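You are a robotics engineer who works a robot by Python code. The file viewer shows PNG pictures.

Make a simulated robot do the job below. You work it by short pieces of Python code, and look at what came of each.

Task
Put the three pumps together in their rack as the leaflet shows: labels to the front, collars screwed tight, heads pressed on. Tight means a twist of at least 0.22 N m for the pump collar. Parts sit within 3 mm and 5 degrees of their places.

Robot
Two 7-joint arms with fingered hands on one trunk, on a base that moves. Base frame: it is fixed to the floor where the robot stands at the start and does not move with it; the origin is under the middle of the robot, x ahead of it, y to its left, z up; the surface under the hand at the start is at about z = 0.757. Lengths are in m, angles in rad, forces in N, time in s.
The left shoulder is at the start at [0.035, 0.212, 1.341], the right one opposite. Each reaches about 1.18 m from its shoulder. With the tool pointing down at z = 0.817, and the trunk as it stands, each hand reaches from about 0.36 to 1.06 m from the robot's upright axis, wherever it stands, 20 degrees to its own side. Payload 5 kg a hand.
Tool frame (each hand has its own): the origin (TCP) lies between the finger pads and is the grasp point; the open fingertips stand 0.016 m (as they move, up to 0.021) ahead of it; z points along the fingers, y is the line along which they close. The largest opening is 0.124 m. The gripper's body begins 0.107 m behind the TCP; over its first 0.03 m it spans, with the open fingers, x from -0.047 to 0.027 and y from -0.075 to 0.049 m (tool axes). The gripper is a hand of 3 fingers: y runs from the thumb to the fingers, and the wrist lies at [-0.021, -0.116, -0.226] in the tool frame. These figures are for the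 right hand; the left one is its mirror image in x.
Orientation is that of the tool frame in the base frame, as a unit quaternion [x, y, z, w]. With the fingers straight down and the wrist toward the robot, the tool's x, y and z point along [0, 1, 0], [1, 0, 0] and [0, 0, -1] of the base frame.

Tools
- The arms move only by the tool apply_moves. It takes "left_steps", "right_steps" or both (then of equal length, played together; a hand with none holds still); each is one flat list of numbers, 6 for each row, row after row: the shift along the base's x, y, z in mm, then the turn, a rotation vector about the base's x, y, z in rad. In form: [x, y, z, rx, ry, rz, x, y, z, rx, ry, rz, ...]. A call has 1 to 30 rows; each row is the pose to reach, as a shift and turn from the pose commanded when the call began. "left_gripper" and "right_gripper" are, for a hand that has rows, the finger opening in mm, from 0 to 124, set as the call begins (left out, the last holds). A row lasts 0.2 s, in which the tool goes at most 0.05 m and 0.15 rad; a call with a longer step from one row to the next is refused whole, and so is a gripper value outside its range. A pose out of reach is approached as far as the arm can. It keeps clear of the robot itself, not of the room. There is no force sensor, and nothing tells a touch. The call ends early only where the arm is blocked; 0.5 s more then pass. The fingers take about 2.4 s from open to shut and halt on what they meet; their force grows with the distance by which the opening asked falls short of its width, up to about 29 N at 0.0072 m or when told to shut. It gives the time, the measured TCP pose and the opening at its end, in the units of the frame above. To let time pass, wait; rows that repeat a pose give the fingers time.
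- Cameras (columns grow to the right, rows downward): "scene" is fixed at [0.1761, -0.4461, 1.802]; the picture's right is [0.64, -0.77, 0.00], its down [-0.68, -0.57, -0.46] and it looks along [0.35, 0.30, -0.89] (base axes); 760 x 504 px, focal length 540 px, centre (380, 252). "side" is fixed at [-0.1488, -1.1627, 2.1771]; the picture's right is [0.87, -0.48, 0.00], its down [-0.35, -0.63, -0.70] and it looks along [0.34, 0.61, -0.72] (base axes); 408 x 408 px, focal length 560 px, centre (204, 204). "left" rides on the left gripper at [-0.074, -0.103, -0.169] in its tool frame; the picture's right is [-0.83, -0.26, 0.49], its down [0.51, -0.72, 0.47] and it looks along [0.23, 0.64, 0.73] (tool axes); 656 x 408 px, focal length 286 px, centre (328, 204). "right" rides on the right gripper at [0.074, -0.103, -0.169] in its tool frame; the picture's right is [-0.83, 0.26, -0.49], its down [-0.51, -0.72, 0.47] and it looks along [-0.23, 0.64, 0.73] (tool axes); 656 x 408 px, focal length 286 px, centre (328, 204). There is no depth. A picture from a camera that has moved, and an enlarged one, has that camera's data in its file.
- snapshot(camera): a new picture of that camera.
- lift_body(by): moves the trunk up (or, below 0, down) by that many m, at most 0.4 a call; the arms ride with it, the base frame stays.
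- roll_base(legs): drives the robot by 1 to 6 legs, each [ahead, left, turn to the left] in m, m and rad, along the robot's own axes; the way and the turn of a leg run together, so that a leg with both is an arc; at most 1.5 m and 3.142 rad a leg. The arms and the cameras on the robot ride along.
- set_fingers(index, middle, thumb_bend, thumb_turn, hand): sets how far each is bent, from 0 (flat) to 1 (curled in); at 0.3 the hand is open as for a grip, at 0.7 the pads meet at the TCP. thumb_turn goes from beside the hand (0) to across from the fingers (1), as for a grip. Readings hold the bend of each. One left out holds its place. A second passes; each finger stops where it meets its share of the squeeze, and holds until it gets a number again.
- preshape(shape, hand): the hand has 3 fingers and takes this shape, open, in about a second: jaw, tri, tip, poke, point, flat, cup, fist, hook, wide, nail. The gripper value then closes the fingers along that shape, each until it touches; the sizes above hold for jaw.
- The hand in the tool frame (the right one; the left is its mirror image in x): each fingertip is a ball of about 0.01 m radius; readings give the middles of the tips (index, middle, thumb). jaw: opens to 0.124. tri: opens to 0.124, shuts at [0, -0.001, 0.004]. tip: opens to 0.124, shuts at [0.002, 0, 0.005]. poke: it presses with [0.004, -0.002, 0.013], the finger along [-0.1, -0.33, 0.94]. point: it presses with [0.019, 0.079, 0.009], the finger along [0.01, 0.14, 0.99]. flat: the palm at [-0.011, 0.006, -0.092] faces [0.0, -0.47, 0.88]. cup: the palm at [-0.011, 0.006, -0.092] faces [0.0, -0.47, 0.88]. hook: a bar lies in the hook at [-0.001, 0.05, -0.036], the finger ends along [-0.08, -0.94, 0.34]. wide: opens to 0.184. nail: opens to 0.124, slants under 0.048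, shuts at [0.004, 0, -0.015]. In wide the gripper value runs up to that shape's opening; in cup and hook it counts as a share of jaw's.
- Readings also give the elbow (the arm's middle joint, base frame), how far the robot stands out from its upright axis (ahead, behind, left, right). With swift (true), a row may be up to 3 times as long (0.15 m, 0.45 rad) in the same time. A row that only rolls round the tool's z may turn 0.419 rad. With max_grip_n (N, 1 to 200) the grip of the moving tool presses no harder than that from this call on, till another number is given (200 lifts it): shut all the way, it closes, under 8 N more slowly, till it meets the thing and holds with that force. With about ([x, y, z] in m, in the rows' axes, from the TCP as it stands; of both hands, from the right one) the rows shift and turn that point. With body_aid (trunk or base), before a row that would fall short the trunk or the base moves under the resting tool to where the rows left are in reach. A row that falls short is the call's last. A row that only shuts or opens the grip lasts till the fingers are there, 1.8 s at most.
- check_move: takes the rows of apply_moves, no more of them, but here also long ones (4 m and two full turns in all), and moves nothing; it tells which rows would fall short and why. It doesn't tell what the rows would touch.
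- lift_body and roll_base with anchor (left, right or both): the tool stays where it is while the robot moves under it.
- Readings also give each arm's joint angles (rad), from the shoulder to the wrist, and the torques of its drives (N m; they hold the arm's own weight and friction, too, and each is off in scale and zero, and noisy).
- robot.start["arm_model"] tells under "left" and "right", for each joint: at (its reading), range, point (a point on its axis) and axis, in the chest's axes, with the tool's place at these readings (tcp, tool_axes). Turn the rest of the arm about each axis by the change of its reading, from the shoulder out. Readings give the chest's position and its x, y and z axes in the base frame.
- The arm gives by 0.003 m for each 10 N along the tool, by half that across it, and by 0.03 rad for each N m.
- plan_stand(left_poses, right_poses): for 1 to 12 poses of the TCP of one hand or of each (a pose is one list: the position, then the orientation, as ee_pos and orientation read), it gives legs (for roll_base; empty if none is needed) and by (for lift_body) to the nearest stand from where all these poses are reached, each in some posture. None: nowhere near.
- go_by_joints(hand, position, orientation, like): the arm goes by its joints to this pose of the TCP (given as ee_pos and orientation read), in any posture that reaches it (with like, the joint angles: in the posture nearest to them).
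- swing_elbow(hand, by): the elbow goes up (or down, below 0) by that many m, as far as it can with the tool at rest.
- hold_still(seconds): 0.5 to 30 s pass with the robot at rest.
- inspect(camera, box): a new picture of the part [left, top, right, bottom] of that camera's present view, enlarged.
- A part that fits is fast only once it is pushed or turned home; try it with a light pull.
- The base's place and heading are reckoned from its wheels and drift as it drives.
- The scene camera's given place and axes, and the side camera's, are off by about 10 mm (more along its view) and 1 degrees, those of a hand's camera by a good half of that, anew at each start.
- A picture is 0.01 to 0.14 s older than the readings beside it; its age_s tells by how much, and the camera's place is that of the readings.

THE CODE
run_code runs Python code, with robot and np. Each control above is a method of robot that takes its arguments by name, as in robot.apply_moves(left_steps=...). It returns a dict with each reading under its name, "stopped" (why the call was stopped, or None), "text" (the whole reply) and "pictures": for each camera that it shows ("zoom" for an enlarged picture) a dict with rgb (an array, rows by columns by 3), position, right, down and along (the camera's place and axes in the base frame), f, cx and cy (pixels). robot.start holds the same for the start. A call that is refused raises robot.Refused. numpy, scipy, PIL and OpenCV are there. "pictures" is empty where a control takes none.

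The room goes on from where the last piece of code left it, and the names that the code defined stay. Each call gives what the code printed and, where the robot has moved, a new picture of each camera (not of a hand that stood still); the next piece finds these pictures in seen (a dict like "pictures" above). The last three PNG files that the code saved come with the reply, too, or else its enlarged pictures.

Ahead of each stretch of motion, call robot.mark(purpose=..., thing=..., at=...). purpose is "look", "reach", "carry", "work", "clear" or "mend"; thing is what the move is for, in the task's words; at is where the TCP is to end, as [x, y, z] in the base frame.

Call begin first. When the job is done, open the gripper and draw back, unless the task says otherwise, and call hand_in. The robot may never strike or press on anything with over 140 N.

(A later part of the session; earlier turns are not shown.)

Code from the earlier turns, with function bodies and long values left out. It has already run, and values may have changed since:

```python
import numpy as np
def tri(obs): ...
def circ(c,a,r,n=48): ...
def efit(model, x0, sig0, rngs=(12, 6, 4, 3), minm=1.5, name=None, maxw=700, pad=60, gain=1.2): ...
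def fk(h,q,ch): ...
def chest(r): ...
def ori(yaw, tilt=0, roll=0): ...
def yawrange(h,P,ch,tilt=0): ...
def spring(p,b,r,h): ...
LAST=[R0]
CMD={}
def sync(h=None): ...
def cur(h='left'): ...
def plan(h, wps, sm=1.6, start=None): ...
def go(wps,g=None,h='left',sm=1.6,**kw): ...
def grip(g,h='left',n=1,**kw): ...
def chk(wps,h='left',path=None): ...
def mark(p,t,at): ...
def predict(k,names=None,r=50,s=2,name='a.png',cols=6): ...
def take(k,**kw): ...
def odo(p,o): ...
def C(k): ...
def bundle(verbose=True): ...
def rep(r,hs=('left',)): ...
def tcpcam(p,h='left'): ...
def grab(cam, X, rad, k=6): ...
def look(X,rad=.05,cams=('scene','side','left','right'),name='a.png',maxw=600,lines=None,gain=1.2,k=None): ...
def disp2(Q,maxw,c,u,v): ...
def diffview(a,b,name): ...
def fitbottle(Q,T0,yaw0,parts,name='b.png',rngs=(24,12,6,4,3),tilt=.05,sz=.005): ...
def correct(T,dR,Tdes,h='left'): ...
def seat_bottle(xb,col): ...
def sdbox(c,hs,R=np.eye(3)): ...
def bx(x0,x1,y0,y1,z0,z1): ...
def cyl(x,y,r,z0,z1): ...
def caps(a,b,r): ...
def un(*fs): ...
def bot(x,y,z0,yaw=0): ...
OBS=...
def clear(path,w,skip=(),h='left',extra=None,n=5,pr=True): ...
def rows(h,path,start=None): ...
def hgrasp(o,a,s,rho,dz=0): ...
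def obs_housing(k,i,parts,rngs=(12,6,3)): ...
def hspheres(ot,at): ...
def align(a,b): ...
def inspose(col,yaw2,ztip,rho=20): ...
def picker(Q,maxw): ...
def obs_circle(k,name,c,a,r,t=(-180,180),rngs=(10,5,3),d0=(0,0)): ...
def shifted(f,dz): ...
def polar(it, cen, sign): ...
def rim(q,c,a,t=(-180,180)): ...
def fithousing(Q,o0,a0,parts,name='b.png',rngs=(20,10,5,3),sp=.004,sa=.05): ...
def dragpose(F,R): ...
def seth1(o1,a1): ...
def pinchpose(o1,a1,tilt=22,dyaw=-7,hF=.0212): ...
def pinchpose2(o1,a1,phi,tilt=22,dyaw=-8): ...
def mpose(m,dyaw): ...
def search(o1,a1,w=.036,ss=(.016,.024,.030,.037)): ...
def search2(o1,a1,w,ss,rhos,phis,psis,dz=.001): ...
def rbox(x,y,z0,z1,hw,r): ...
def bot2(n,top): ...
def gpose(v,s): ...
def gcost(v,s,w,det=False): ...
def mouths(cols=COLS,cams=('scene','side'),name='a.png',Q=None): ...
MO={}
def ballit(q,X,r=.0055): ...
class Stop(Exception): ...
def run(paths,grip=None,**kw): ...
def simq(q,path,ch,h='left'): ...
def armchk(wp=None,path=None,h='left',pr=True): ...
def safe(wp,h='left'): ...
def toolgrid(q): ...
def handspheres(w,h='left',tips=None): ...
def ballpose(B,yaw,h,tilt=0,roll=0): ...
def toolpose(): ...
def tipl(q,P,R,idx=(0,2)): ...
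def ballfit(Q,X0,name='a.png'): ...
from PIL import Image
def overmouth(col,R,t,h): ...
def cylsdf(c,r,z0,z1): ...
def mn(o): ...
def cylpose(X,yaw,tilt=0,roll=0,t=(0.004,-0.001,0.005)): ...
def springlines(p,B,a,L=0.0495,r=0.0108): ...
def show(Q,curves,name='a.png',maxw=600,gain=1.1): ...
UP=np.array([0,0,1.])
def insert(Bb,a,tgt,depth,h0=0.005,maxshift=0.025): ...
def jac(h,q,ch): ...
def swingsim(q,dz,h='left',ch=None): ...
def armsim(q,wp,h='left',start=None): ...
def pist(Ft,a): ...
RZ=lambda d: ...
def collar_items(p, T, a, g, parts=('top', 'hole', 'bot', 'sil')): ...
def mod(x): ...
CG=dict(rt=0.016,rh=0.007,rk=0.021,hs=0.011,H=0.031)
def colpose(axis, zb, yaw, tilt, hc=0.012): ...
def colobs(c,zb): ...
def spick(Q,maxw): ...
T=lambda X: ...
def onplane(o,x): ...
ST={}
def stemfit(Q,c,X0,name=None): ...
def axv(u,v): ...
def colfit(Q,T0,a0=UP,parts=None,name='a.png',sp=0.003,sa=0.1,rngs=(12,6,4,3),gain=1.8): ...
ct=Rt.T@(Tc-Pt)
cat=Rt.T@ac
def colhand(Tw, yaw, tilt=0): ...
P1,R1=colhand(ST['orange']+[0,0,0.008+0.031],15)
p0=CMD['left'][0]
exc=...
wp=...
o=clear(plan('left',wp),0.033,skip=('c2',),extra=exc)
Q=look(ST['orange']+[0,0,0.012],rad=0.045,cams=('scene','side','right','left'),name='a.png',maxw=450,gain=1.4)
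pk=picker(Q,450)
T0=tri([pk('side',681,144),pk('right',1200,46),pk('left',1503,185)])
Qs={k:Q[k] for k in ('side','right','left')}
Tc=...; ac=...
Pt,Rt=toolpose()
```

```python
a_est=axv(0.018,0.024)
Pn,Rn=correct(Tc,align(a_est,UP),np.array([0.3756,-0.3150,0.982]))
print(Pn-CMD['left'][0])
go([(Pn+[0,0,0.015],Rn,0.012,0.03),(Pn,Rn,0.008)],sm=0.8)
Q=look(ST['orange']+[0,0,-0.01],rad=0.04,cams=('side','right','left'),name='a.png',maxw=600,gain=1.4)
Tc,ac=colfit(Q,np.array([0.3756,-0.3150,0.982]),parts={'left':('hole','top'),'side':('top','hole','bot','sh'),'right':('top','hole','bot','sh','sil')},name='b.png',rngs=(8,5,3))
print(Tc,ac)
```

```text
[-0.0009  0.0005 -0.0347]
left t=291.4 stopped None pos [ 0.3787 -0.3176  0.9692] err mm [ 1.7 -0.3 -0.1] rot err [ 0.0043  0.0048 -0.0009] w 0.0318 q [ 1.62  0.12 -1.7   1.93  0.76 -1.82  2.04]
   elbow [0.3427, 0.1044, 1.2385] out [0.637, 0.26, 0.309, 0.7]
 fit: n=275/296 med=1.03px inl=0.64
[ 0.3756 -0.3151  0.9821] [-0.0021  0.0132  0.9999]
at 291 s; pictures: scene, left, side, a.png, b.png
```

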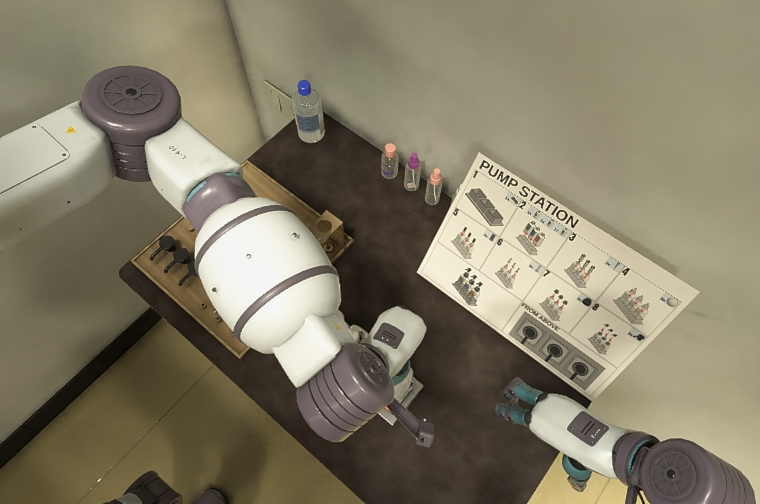

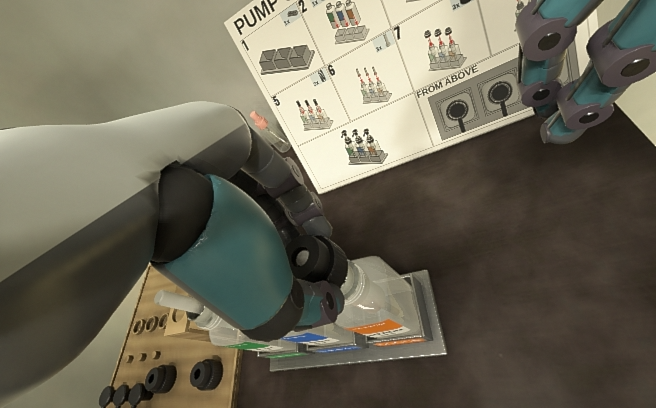

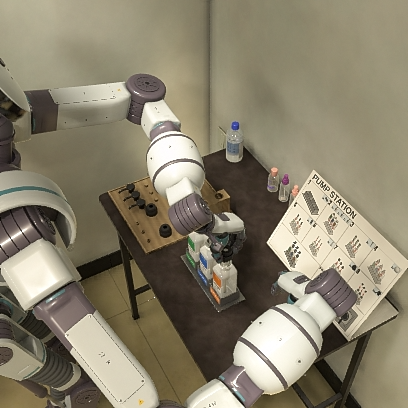

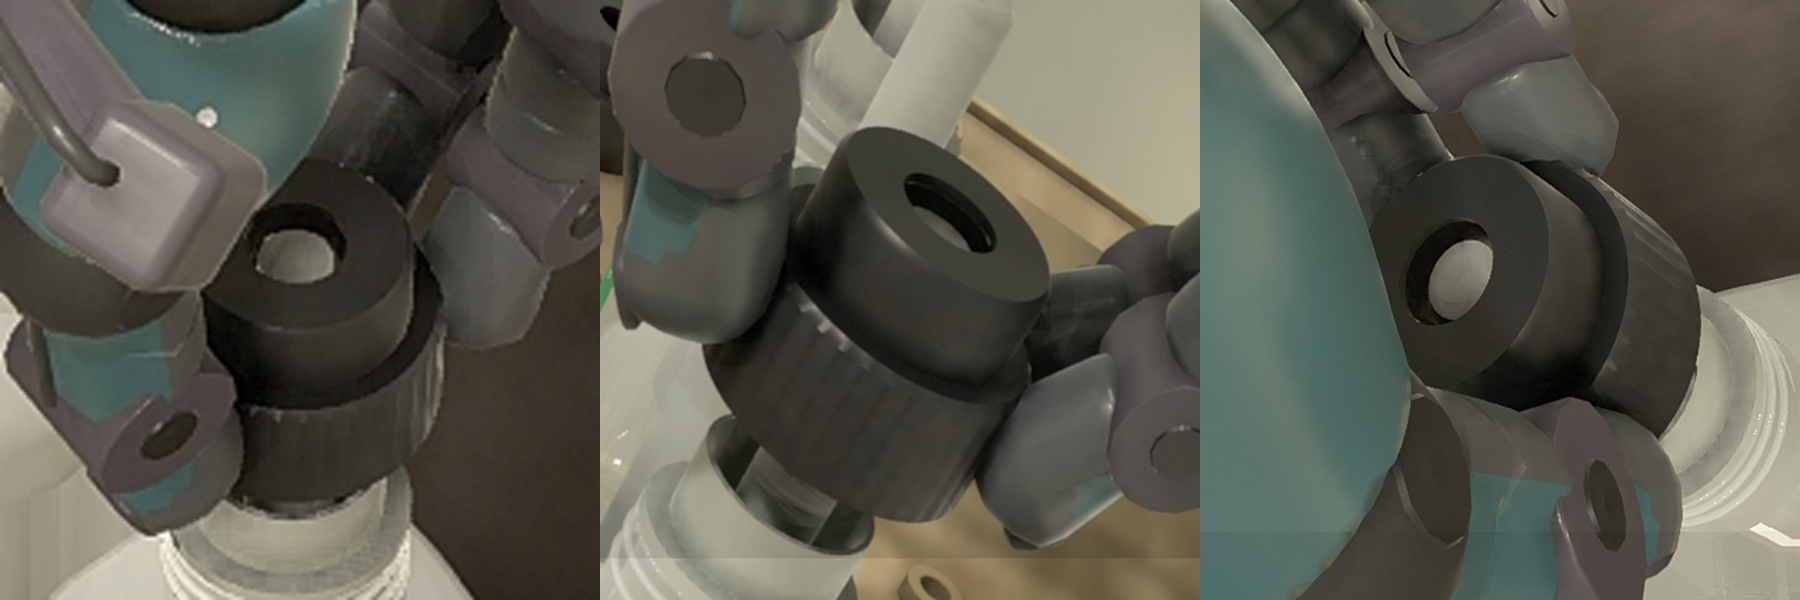

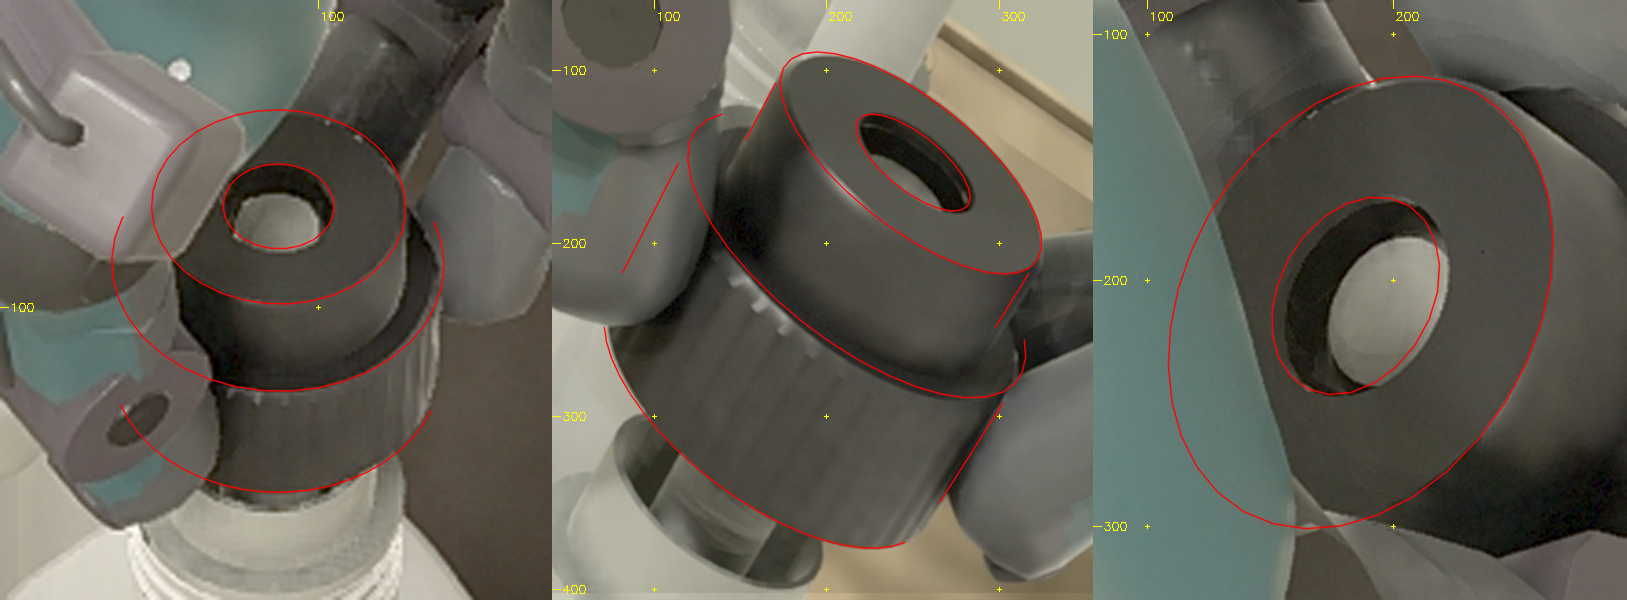

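```python
Pn,Rn=correct(Tc,np.eye(3),np.array([0.3749,-0.3155,0.951]))
p0=CMD['left'][0]
go([(p0-[0,0,0.008],Rn,0.004),(Pn+[0,0,0.008],Rn,0.008),(Pn,Rn,0.004)],sm=0.8)
print(LAST[0]['left_fingertips'],LAST[0]['left_joint torques'])
Q=look(np.array([0.375,-0.3155,0.94]),rad=0.045,cams=('side','right','left'),name='a.png',maxw=600,gain=1.3)
Tc,ac=colfit(Q,np.array([0.3749,-0.3155,0.951]),parts={'left':('top',),'side':('top','bot','sh'),'right':('top','bot','sh','sil')},name='b.png',rngs=(8,5,3))
Pt,Rt=toolpose(); print(Tc,ac,Rt.T@(Tc-Pt),Pt-CMD['left'][0])
```

```text
left t=293.1 stopped None pos [ 0.3774 -0.3181  0.938 ] err mm [ 1.1 -0.3 -0.2] rot err [ 0.0043  0.0048 -0.0009] w 0.0318 q [ 1.59  0.12 -1.74  1.91  0.72 -1.79  2.05]
   elbow [0.3419, 0.1038, 1.2185] out [0.638, 0.26, 0.309, 0.7]
[[-0.0088, 0.0229, 0.005], [0.0154, 0.0249, 0.0046], [-0.0005, -0.03, 0.0038]] [37.92, -1.59, 14.78, 5.76, -1.55, -0.34, 0.02]
 fit: n=188/224 med=0.83px inl=0.70
[ 0.3747 -0.3143  0.9502] [0.0036 0.0079 1.    ] [ 0.0036 -0.0008 -0.012 ] [ 0.0001  0.0003 -0.    ]
at 293 s; pictures: scene, left, side, a.png, b.png
```

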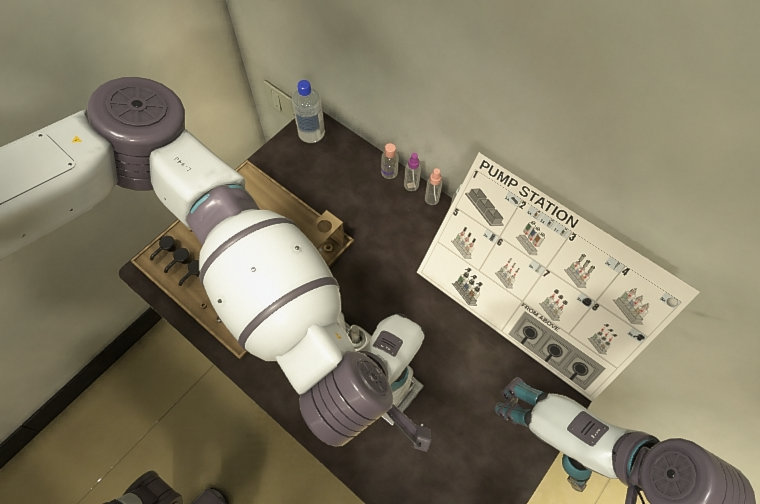

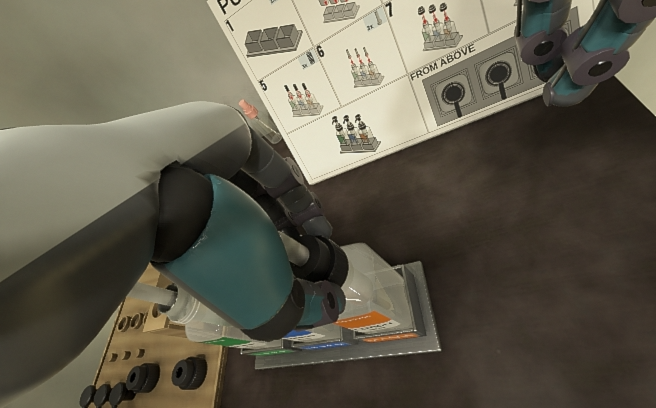

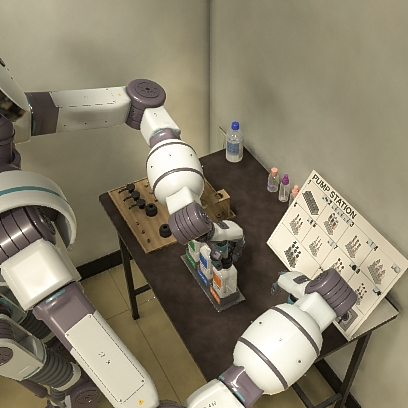

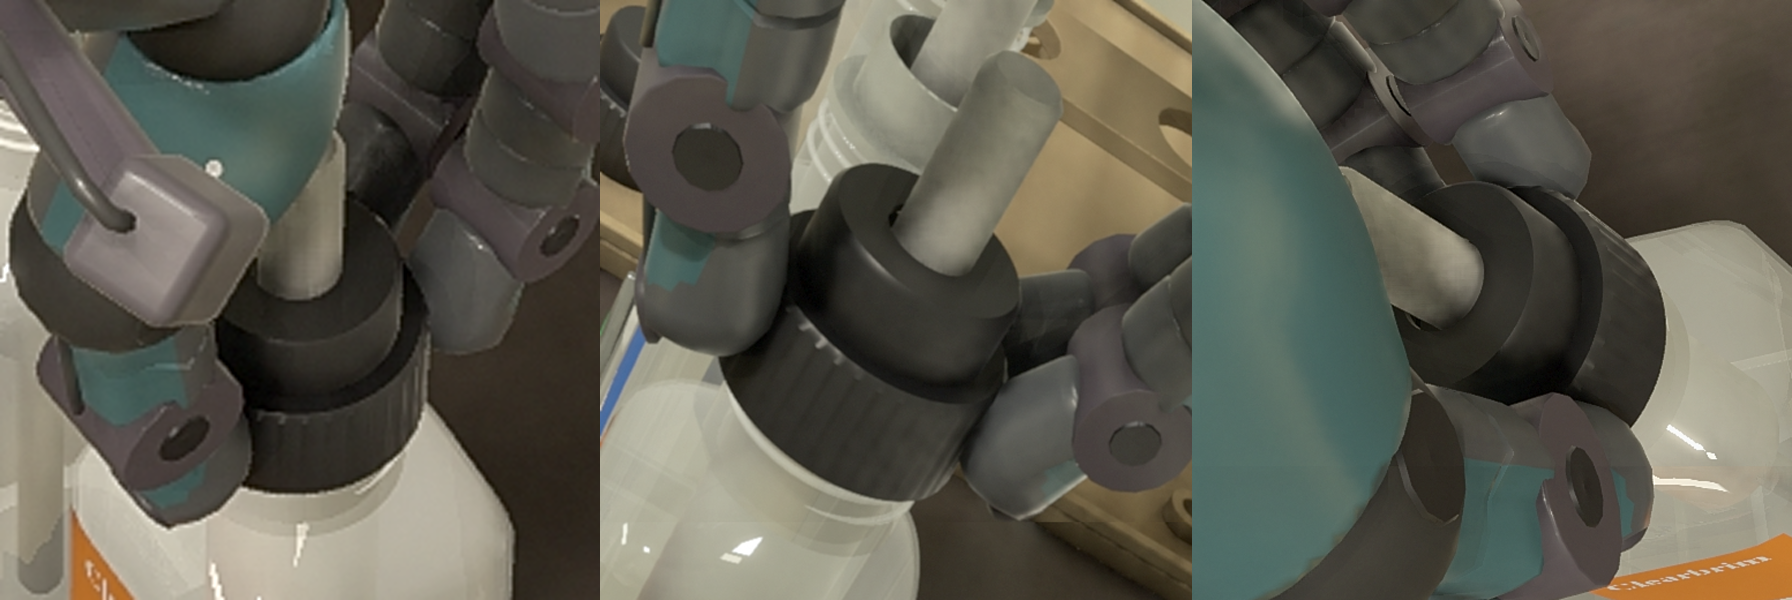

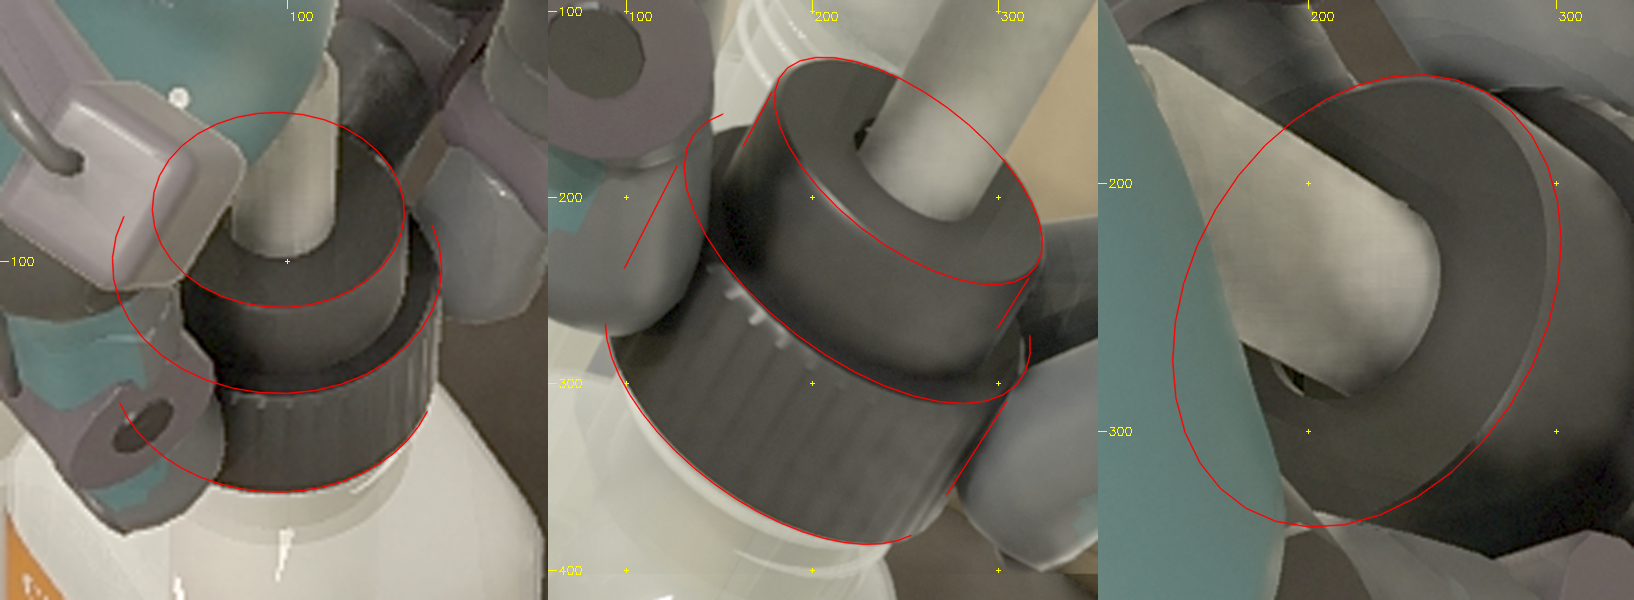

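```python
TQ=[]
def rec(tag=''):
    r=LAST[0]; TQ.append((tag,np.array(r['left_joint angles']),np.array(r['left_joint torques']),chest(r),CMD['left'][0].copy(),CMD['left'][1].copy()))
def wrench(i,j):
    # external wrench on the tool from the torque change between records i and j (least squares, weighted)
    q=TQ[j][1]; J=jac('left',q,TQ[j][3])[0]; d=TQ[j][2]-TQ[i][2]
    W=1/np.array([1.0,1.0,0.6,0.6,0.1,0.1,0.03])
    return -np.linalg.lstsq((J.T*W[:,None]),d*W,rcond=None)[0]
rec('free')
go([(CMD['left'][0]+[-0.0002,-0.0005,-0.004],None,0.002)],sm=0.8); rec('down4')
print(LAST[0]['left_fingertips'],LAST[0]['left_joint torques'],wrench(0,1))
def collook(z,c='orange',cams=('side','right','left'),name='b.png'):
    global Q,Tc,ac
    Q=look(np.r_[MO[c][:2],z-0.011],rad=0.045,cams=cams,name='a.png',maxw=600,gain=1.3)
    Tc,ac=colfit(Q,np.r_[MO[c][:2],z],parts={'left':('top',),'scene':('top','bot','sh'),'side':('top','bot','sh'),'right':('top','bot','sh','sil')},name=name,rngs=(8,5,3))
    Pt,Rt=toolpose(); print('collar top',Tc,'axis',ac,'in tool',Rt.T@(Tc-Pt),'tcp err',Pt-CMD['left'][0])
collook(0.947)
```

```text
left t=294.0 stopped None pos [ 0.3779 -0.3191  0.9364] err mm [ 1.8 -0.8  2.2] rot err [ 0.0043  0.0048 -0.0009] w 0.0318 q [ 1.59  0.12 -1.74  1.9   0.72 -1.79  2.05]
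   elbow [0.3362, 0.1024, 1.2168] out [0.637, 0.26, 0.309, 0.7]
[[-0.0088, 0.0229, 0.005], [0.0154, 0.0249, 0.0046], [-0.0005, -0.03, 0.0038]] [35.86, -2.43, 14.2, 5.69, -1.23, -0.12, 0.07] [ 0.622   2.2009  2.317  -0.3597  0.0289 -0.2684]
 fit: n=194/224 med=0.77px inl=0.76
collar top [ 0.3751 -0.3145  0.9479] axis [-0.0158  0.0077  0.9998] in tool [ 0.0044 -0.0004 -0.0124] tcp err [ 0.0005 -0.0002  0.0012]
at 294 s; pictures: scene, side, a.png, b.png
```

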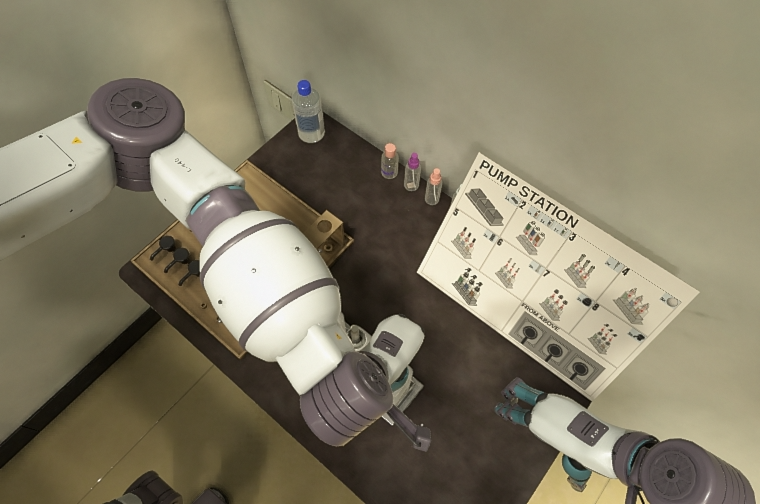

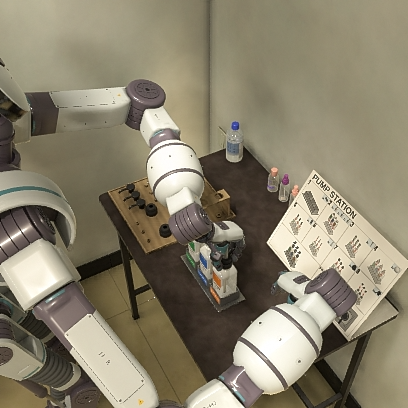

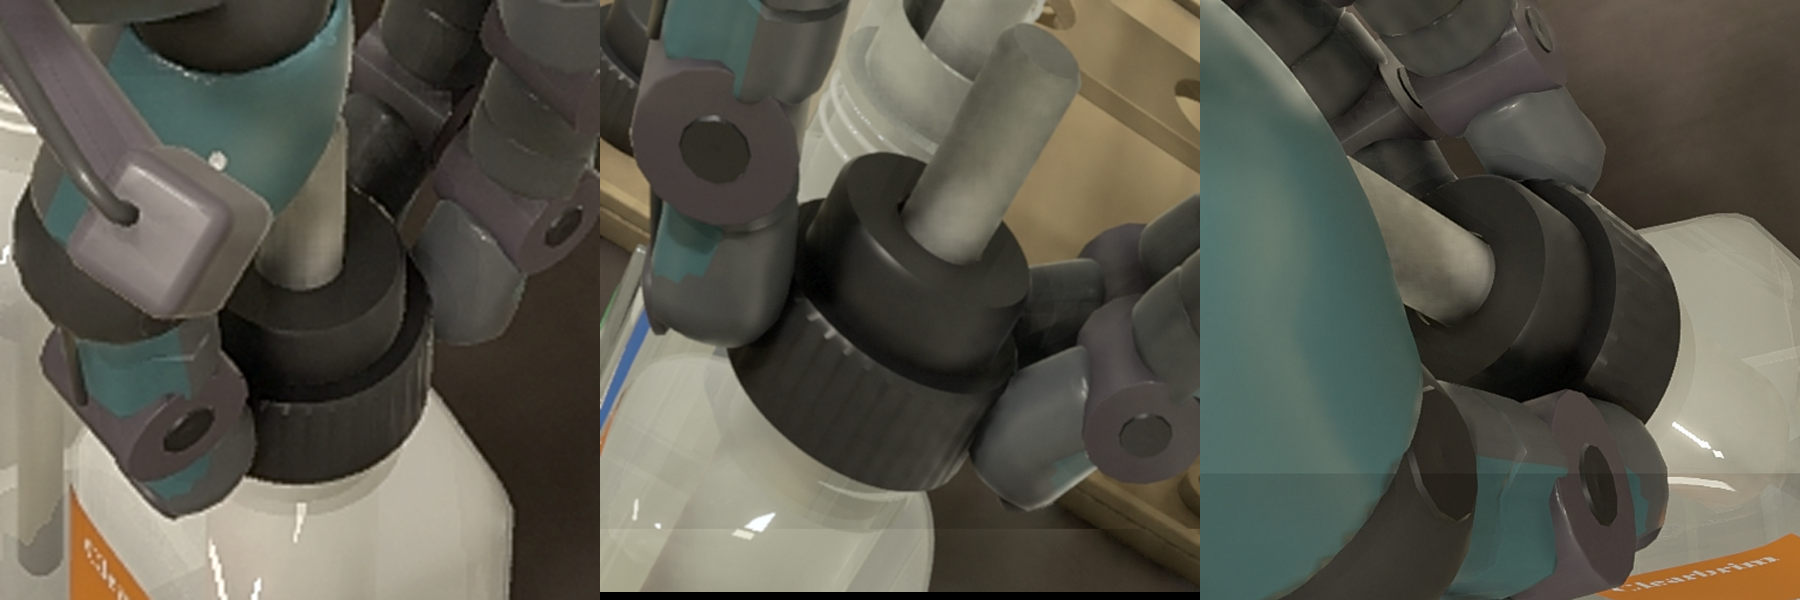

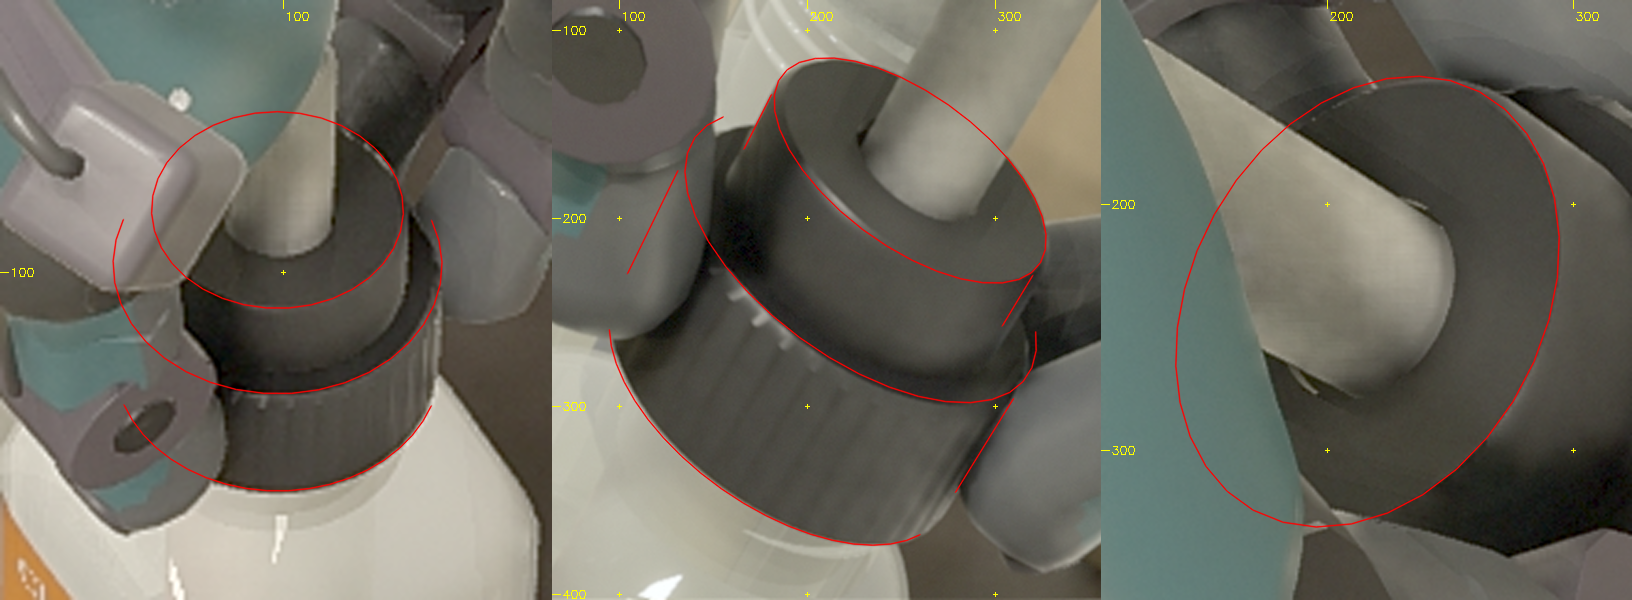

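```python
def twistpath(axis,deg,dz,step=7.5,start=None,ease=True):
    P0,R0=start or CMD['left']; A=np.r_[axis[:2],0]
    n=max(1,int(np.ceil(abs(deg)/step)))
    if ease and n>3:
        w=np.ones(n+1); w[0]=w[-1]=0.5; s=np.cumsum(w)/w.sum()
    else: s=np.arange(1,n+1)/n
    return [(A+RZ(deg*t)@(P0-A)+[0,0,dz*t],RZ(deg*t)@R0) for t in s]
def yawof(R): return np.degrees(np.arctan2(R[1,1],R[0,1]))
AX=CMD['left'][0]+CMD['left'][1]@np.array([0.0035,-0.0008,0]); print(AX,yawof(CMD['left'][1]))
r=LAST[0]; q=np.array(r['left_joint angles']); ch=chest(r)
path=twistpath(AX,-250,-0.002,step=10)
o=simq(q,path,ch,'left')
for (P,R),x in list(zip(path,o))[::2]: print(round(yawof(R)),x[1],x[0].round(2),x[2][3].round(2))
print(robot.check_move(left_steps=rows('left',path))['text'][:900])
clear(twistpath(AX,-215,-0.002,step=5),0.033,skip=('orange','h_orange','st_orange'))
clear(twistpath(AX,-215,-0.002,step=5),0.05,skip=('orange','h_orange','st_orange'));
```

```text
[ 0.3744 -0.3151  0.9342] 15.006871164714806
10 True [ 1.6   0.14 -1.76  1.93  0.69 -1.73  1.99] [0.34 0.11 1.22]
-10 True [ 1.65  0.21 -1.81  1.99  0.65 -1.49  1.74] [0.34 0.15 1.25]
-30 True [ 1.7   0.28 -1.85  2.01  0.65 -1.21  1.46] [0.34 0.18 1.27]
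-50 True [ 1.76  0.33 -1.91  1.99  0.74 -0.91  1.13] [0.34 0.2  1.3 ]
-70 True [ 1.87  0.32 -2.01  1.93  0.99 -0.61  0.71] [0.34 0.2  1.34]
-90 True [ 2.01  0.24 -2.18  1.84  1.63 -0.34 -0.05] [0.34 0.17 1.4 ]
-110 True [ 1.84  0.29 -1.97  1.73  1.97 -0.64 -0.77] [0.34 0.19 1.33]
-130 True [ 1.76  0.25 -1.86  1.61  2.1  -0.92 -1.19] [0.35 0.17 1.3 ]
-150 True [ 1.73  0.18 -1.82  1.49  2.16 -1.17 -1.51] [0.35 0.13 1.28]
-170 True [ 1.72  0.09 -1.82  1.39  2.16 -1.39 -1.8 ] [0.35 0.09 1.28]
170 True [ 1.73  0.01 -1.84  1.33  2.12 -1.57 -2.07] [0.35 0.05 1.28]
150 True [ 1.75 -0.06 -1.87  1.3   2.04 -1.7  -2.33] [0.35 0.02 1.29]
130 True [ 1.77 -0.11 -1.91  1.32  1.94 -1.79 -2.6 ] [ 0.35 -0.    1.3 ]
every row is in reach
left fingertips at the last pose, as now bent (base frame): [[0.372, -0.289, 0.927], [0.351, -0.302, 0.927], [0.396, -0.337, 0.929]]
clear: blue 14mm(row22,s30), st_blue 16mm(row22,s33), h_blue 19mm(row22,s30), green 88mm(row22,s30), st_green 89mm(row22,s34)
clear: blue 8mm(row21,s29), st_blue 11mm(row22,s33), h_blue 12mm(row21,s29), green 81mm(row22,s30), st_green 85mm(row22,s34)
at 294 s; pictures: scene, side
```

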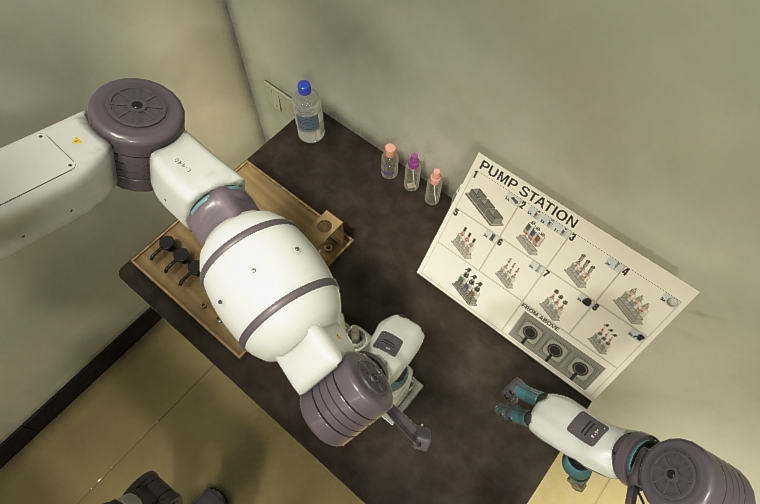

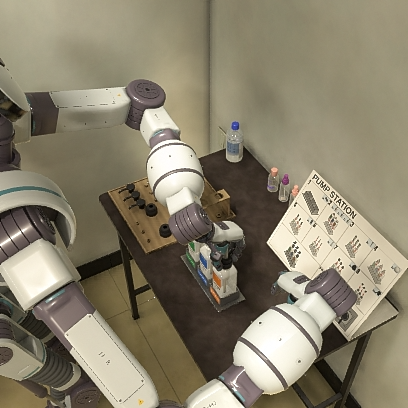

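```python
mark('work','pump collar (screw tight, orange bottle)',CMD['left'][0]+[0,0,-0.004])
AX=np.array([0.3744,-0.3153,0])
run({'left':twistpath(AX,-80,-0.0008)}); rec('t80')
print(LAST[0]['left_fingertips'],LAST[0]['left_joint torques'])
collook(0.947,cams=('scene','side','right','left'))
```

```text
left t=297.0 stopped None pos [ 0.3723 -0.3185  0.9364] err mm [ 0.5 -1.   3. ] rot err [ 0.003  -0.0018 -0.0008] w 0.0314 q [ 1.84  0.32 -1.98  1.95  0.92 -0.68  0.82]
   elbow [0.3411, 0.2065, 1.3307] out [0.637, 0.26, 0.414, 0.7]
[[-0.0088, 0.0229, 0.005], [0.0154, 0.0249, 0.0046], [-0.0008, -0.0289, 0.0036]] [36.59, 1.47, 12.76, 4.08, -0.57, 0.81, -0.11]
 fit: n=227/304 med=0.72px inl=0.73
collar top [ 0.3759 -0.3154  0.9473] axis [ 0.0201 -0.0276  0.9994] in tool [ 0.0046 -0.0008 -0.0122] tcp err [ 0.0004 -0.0005  0.0016]
at 297 s; pictures: scene, left, side, a.png, b.png
```

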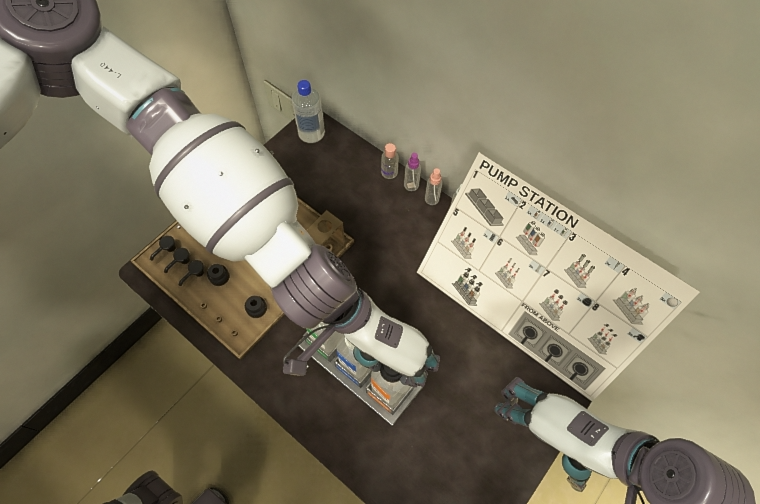

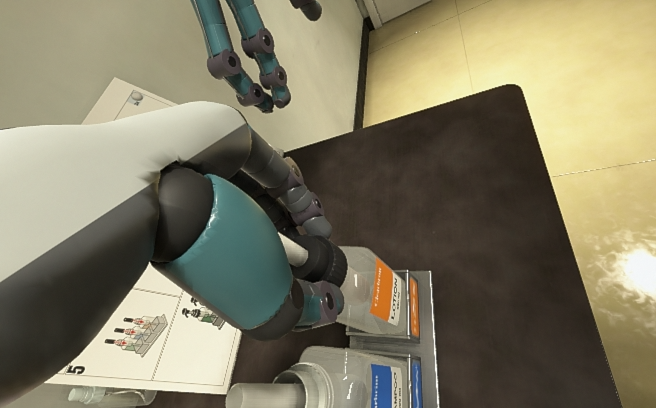

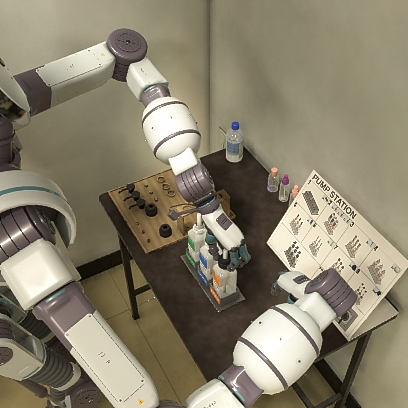

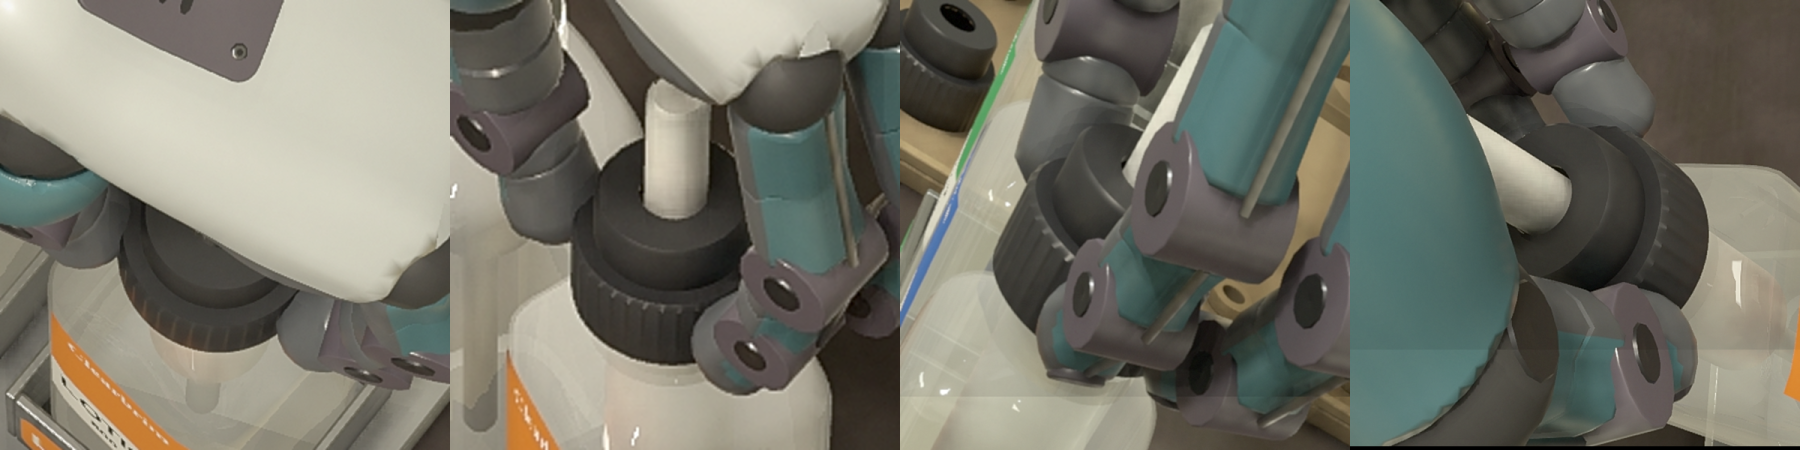

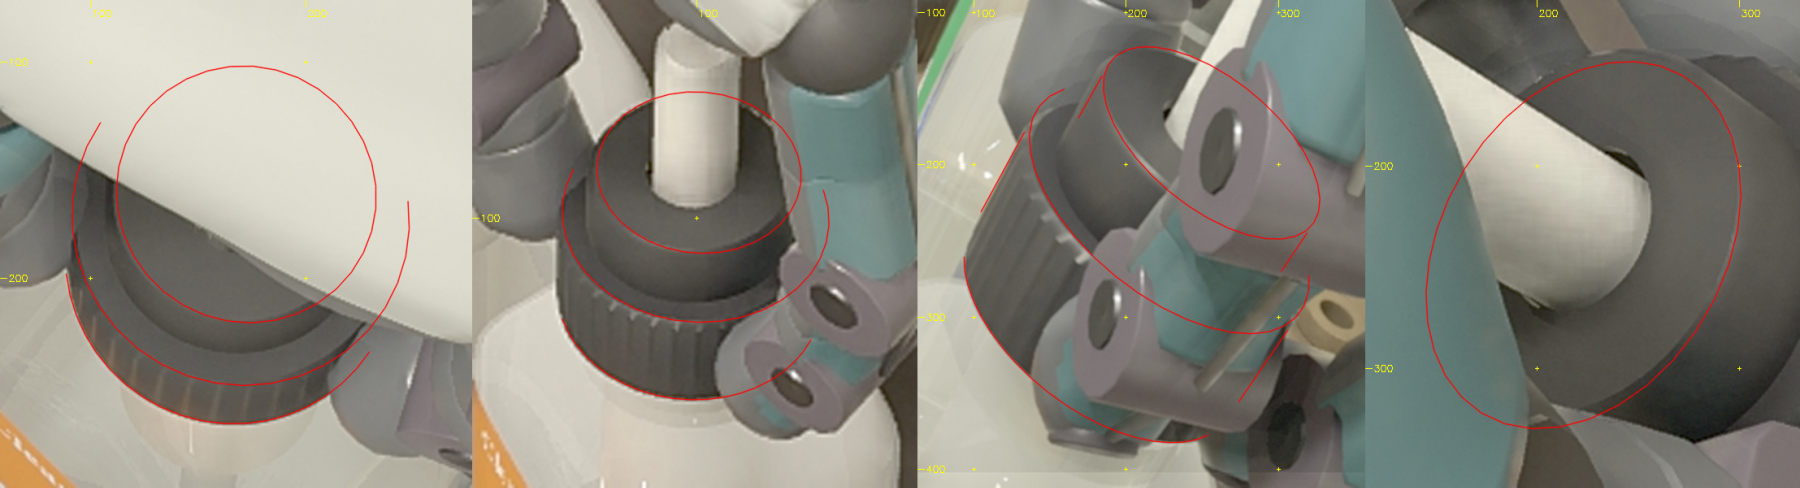

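```python
def handcam():
    return robot.inspect(camera='left',box=(280,215,380,305))['pictures']['zoom']['rgb']
H0=handcam()
run({'left':twistpath(AX,-160,-0.0012)}); rec('t240')
print(LAST[0]['left_fingertips'],LAST[0]['left_joint torques'])
collook(0.946,cams=('scene','side','right'))
H1=handcam()
Image.fromarray(np.clip(np.hstack([H0,H1])*1.8,0,255).astype(np.uint8)).save('c.png')
```

```text
left t=301.9 stopped None pos [ 0.3775 -0.3117  0.9333] err mm [1.4 0.7 1.1] rot err [-0.0005  0.0032  0.003 ] w 0.0313 q [ 1.65 -0.07 -1.74  1.31  1.82 -1.9  -2.49]
   elbow [0.3416, 0.0117, 1.2466] out [0.693, 0.26, 0.282, 0.7]
[[-0.0088, 0.0229, 0.005], [0.0154, 0.0249, 0.0046], [0.0002, -0.0296, 0.0045]] [40.77, -2.97, 12.63, 4.38, 0.09, -0.85, 0.07]
 fit: n=222/268 med=0.70px inl=0.74
collar top [ 0.3758 -0.3143  0.9446] axis [-0.0052  0.0124  0.9999] in tool [ 0.0017 -0.0012 -0.0117] tcp err [-0.0001 -0.      0.0007]
at 302 s; pictures: scene, left, side, a.png, b.png, c.png
```

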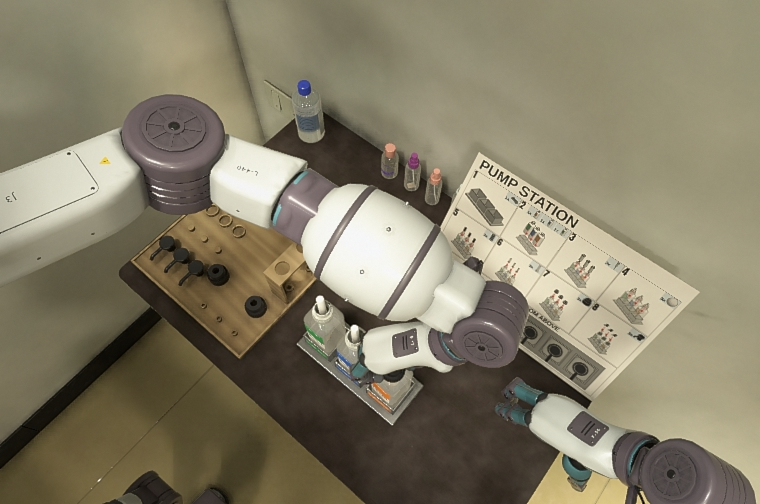

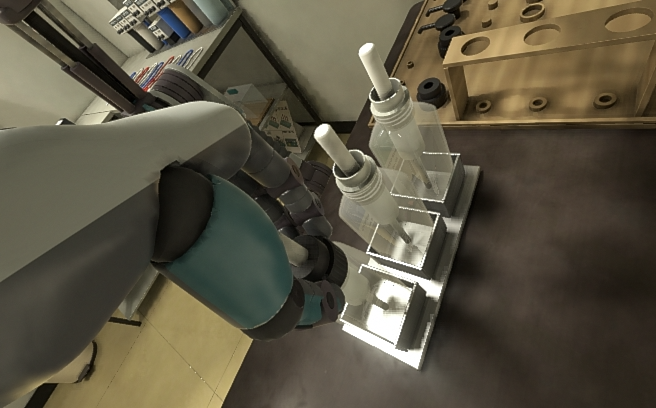

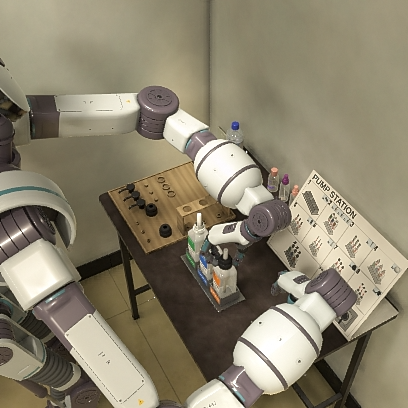

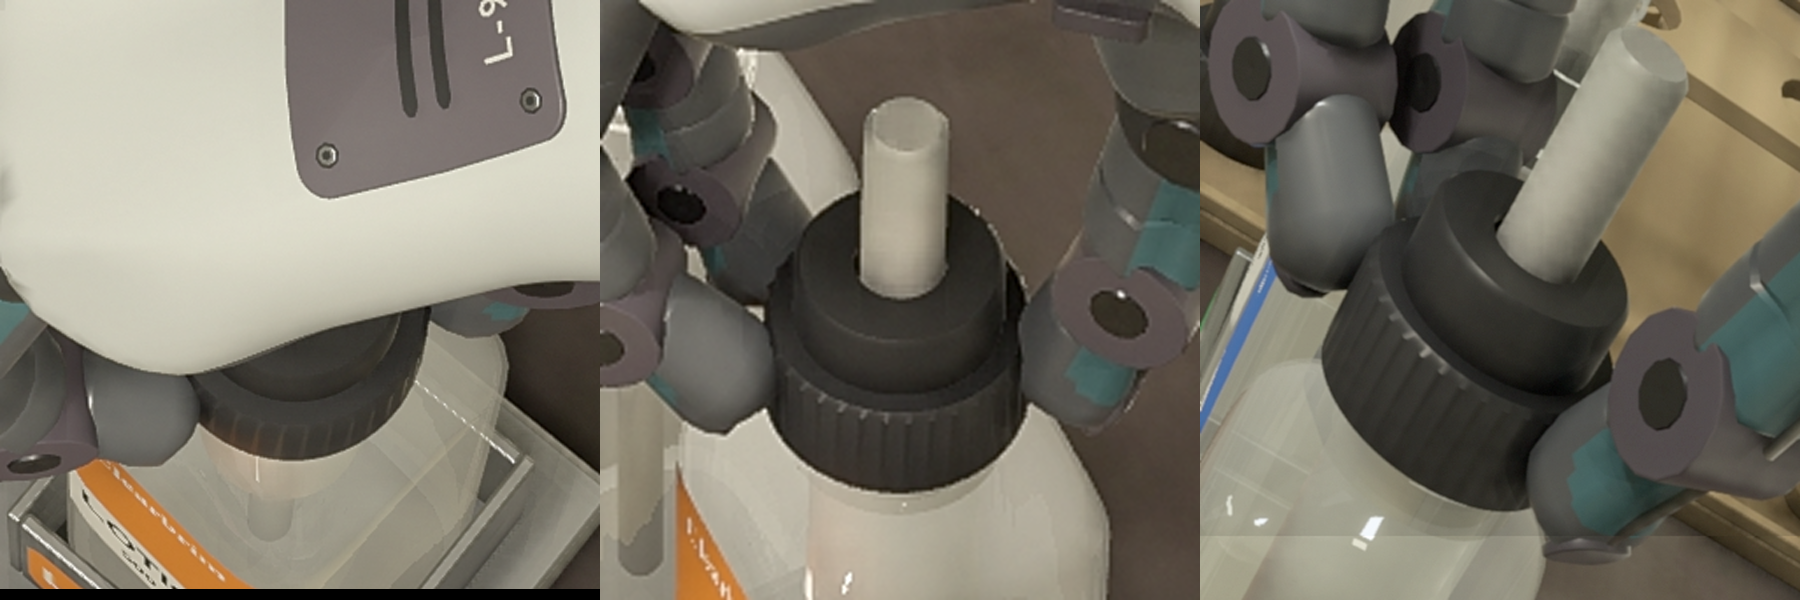

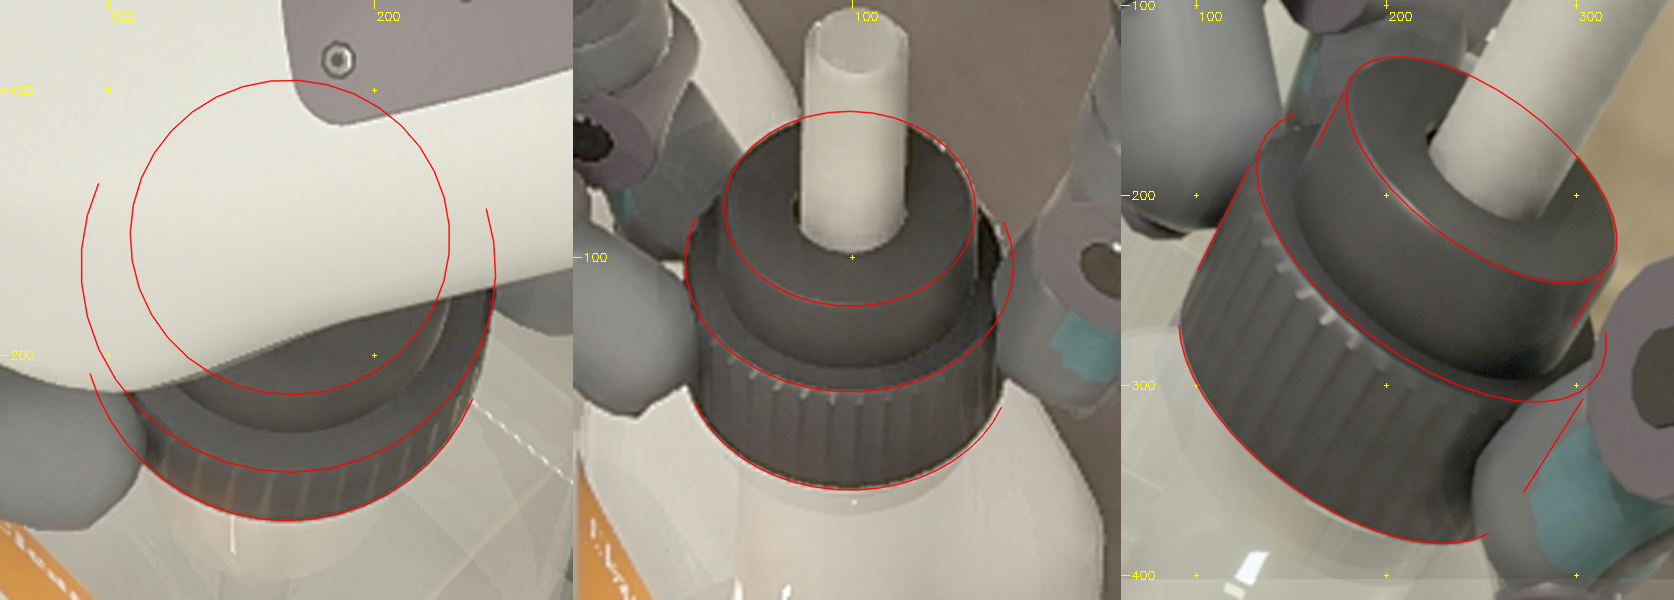

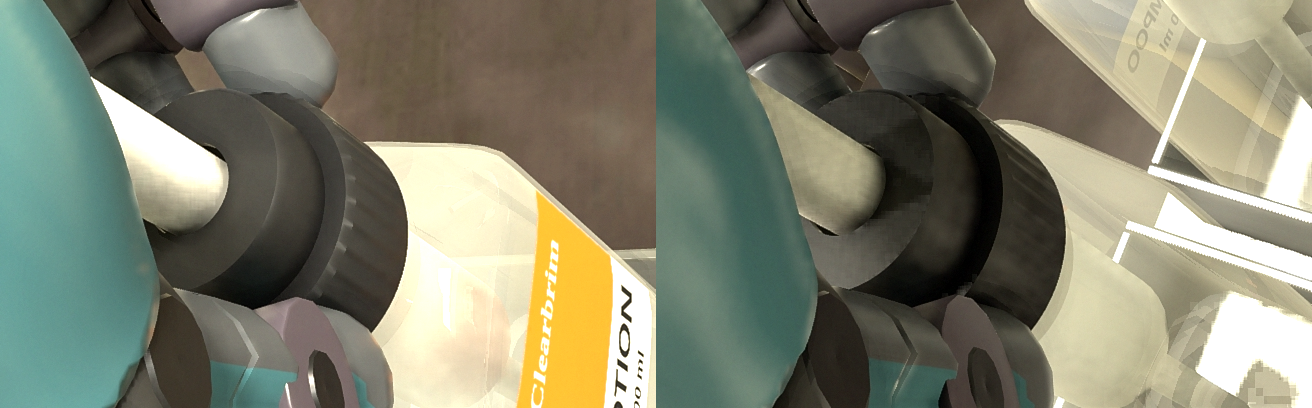

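```python
grip(48)
path=twistpath(AX,240,0.0,step=12)
clear(path,0.048,skip=('orange','h_orange','st_orange'))
try:
    run({'left':path})
except robot.Refused as e:
    print('refused',e)
    run({'left':path},swift=True)
collook(0.9446,cams=('side','right','left'))
```

```text
left t=303.3 stopped None pos [ 0.3778 -0.3117  0.932 ] err mm [ 1.7  0.7 -0.2] rot err [ 0.0037 -0.0016  0.0048] w 0.048 q [ 1.65 -0.07 -1.74  1.31  1.82 -1.9  -2.49]
   elbow [0.3412, 0.0124, 1.2486] out [0.693, 0.26, 0.282, 0.7]
clear: blue 8mm(row10,s29), st_blue 12mm(row10,s33), h_blue 13mm(row10,s29), green 82mm(row10,s30), st_green 86mm(row10,s34)
left t=308.0 stopped None pos [ 0.3768 -0.3174  0.933 ] err mm [0.7 0.9 0.8] rot err [-0.0053  0.0021 -0.0009] w 0.0476 q [ 1.31  0.13 -1.49  1.91  0.44 -1.94  1.8 ]
   elbow [0.2935, 0.1097, 1.1026] out [0.638, 0.26, 0.312, 0.7]
 fit: n=202/224 med=0.66px inl=0.76
collar top [ 0.3757 -0.3135  0.9444] axis [-0.0281  0.0053  0.9996] in tool [ 0.0042  0.0008 -0.0122] tcp err [-0.0001  0.0005 -0.0001]
at 308 s; pictures: scene, left, side, a.png, b.png
```

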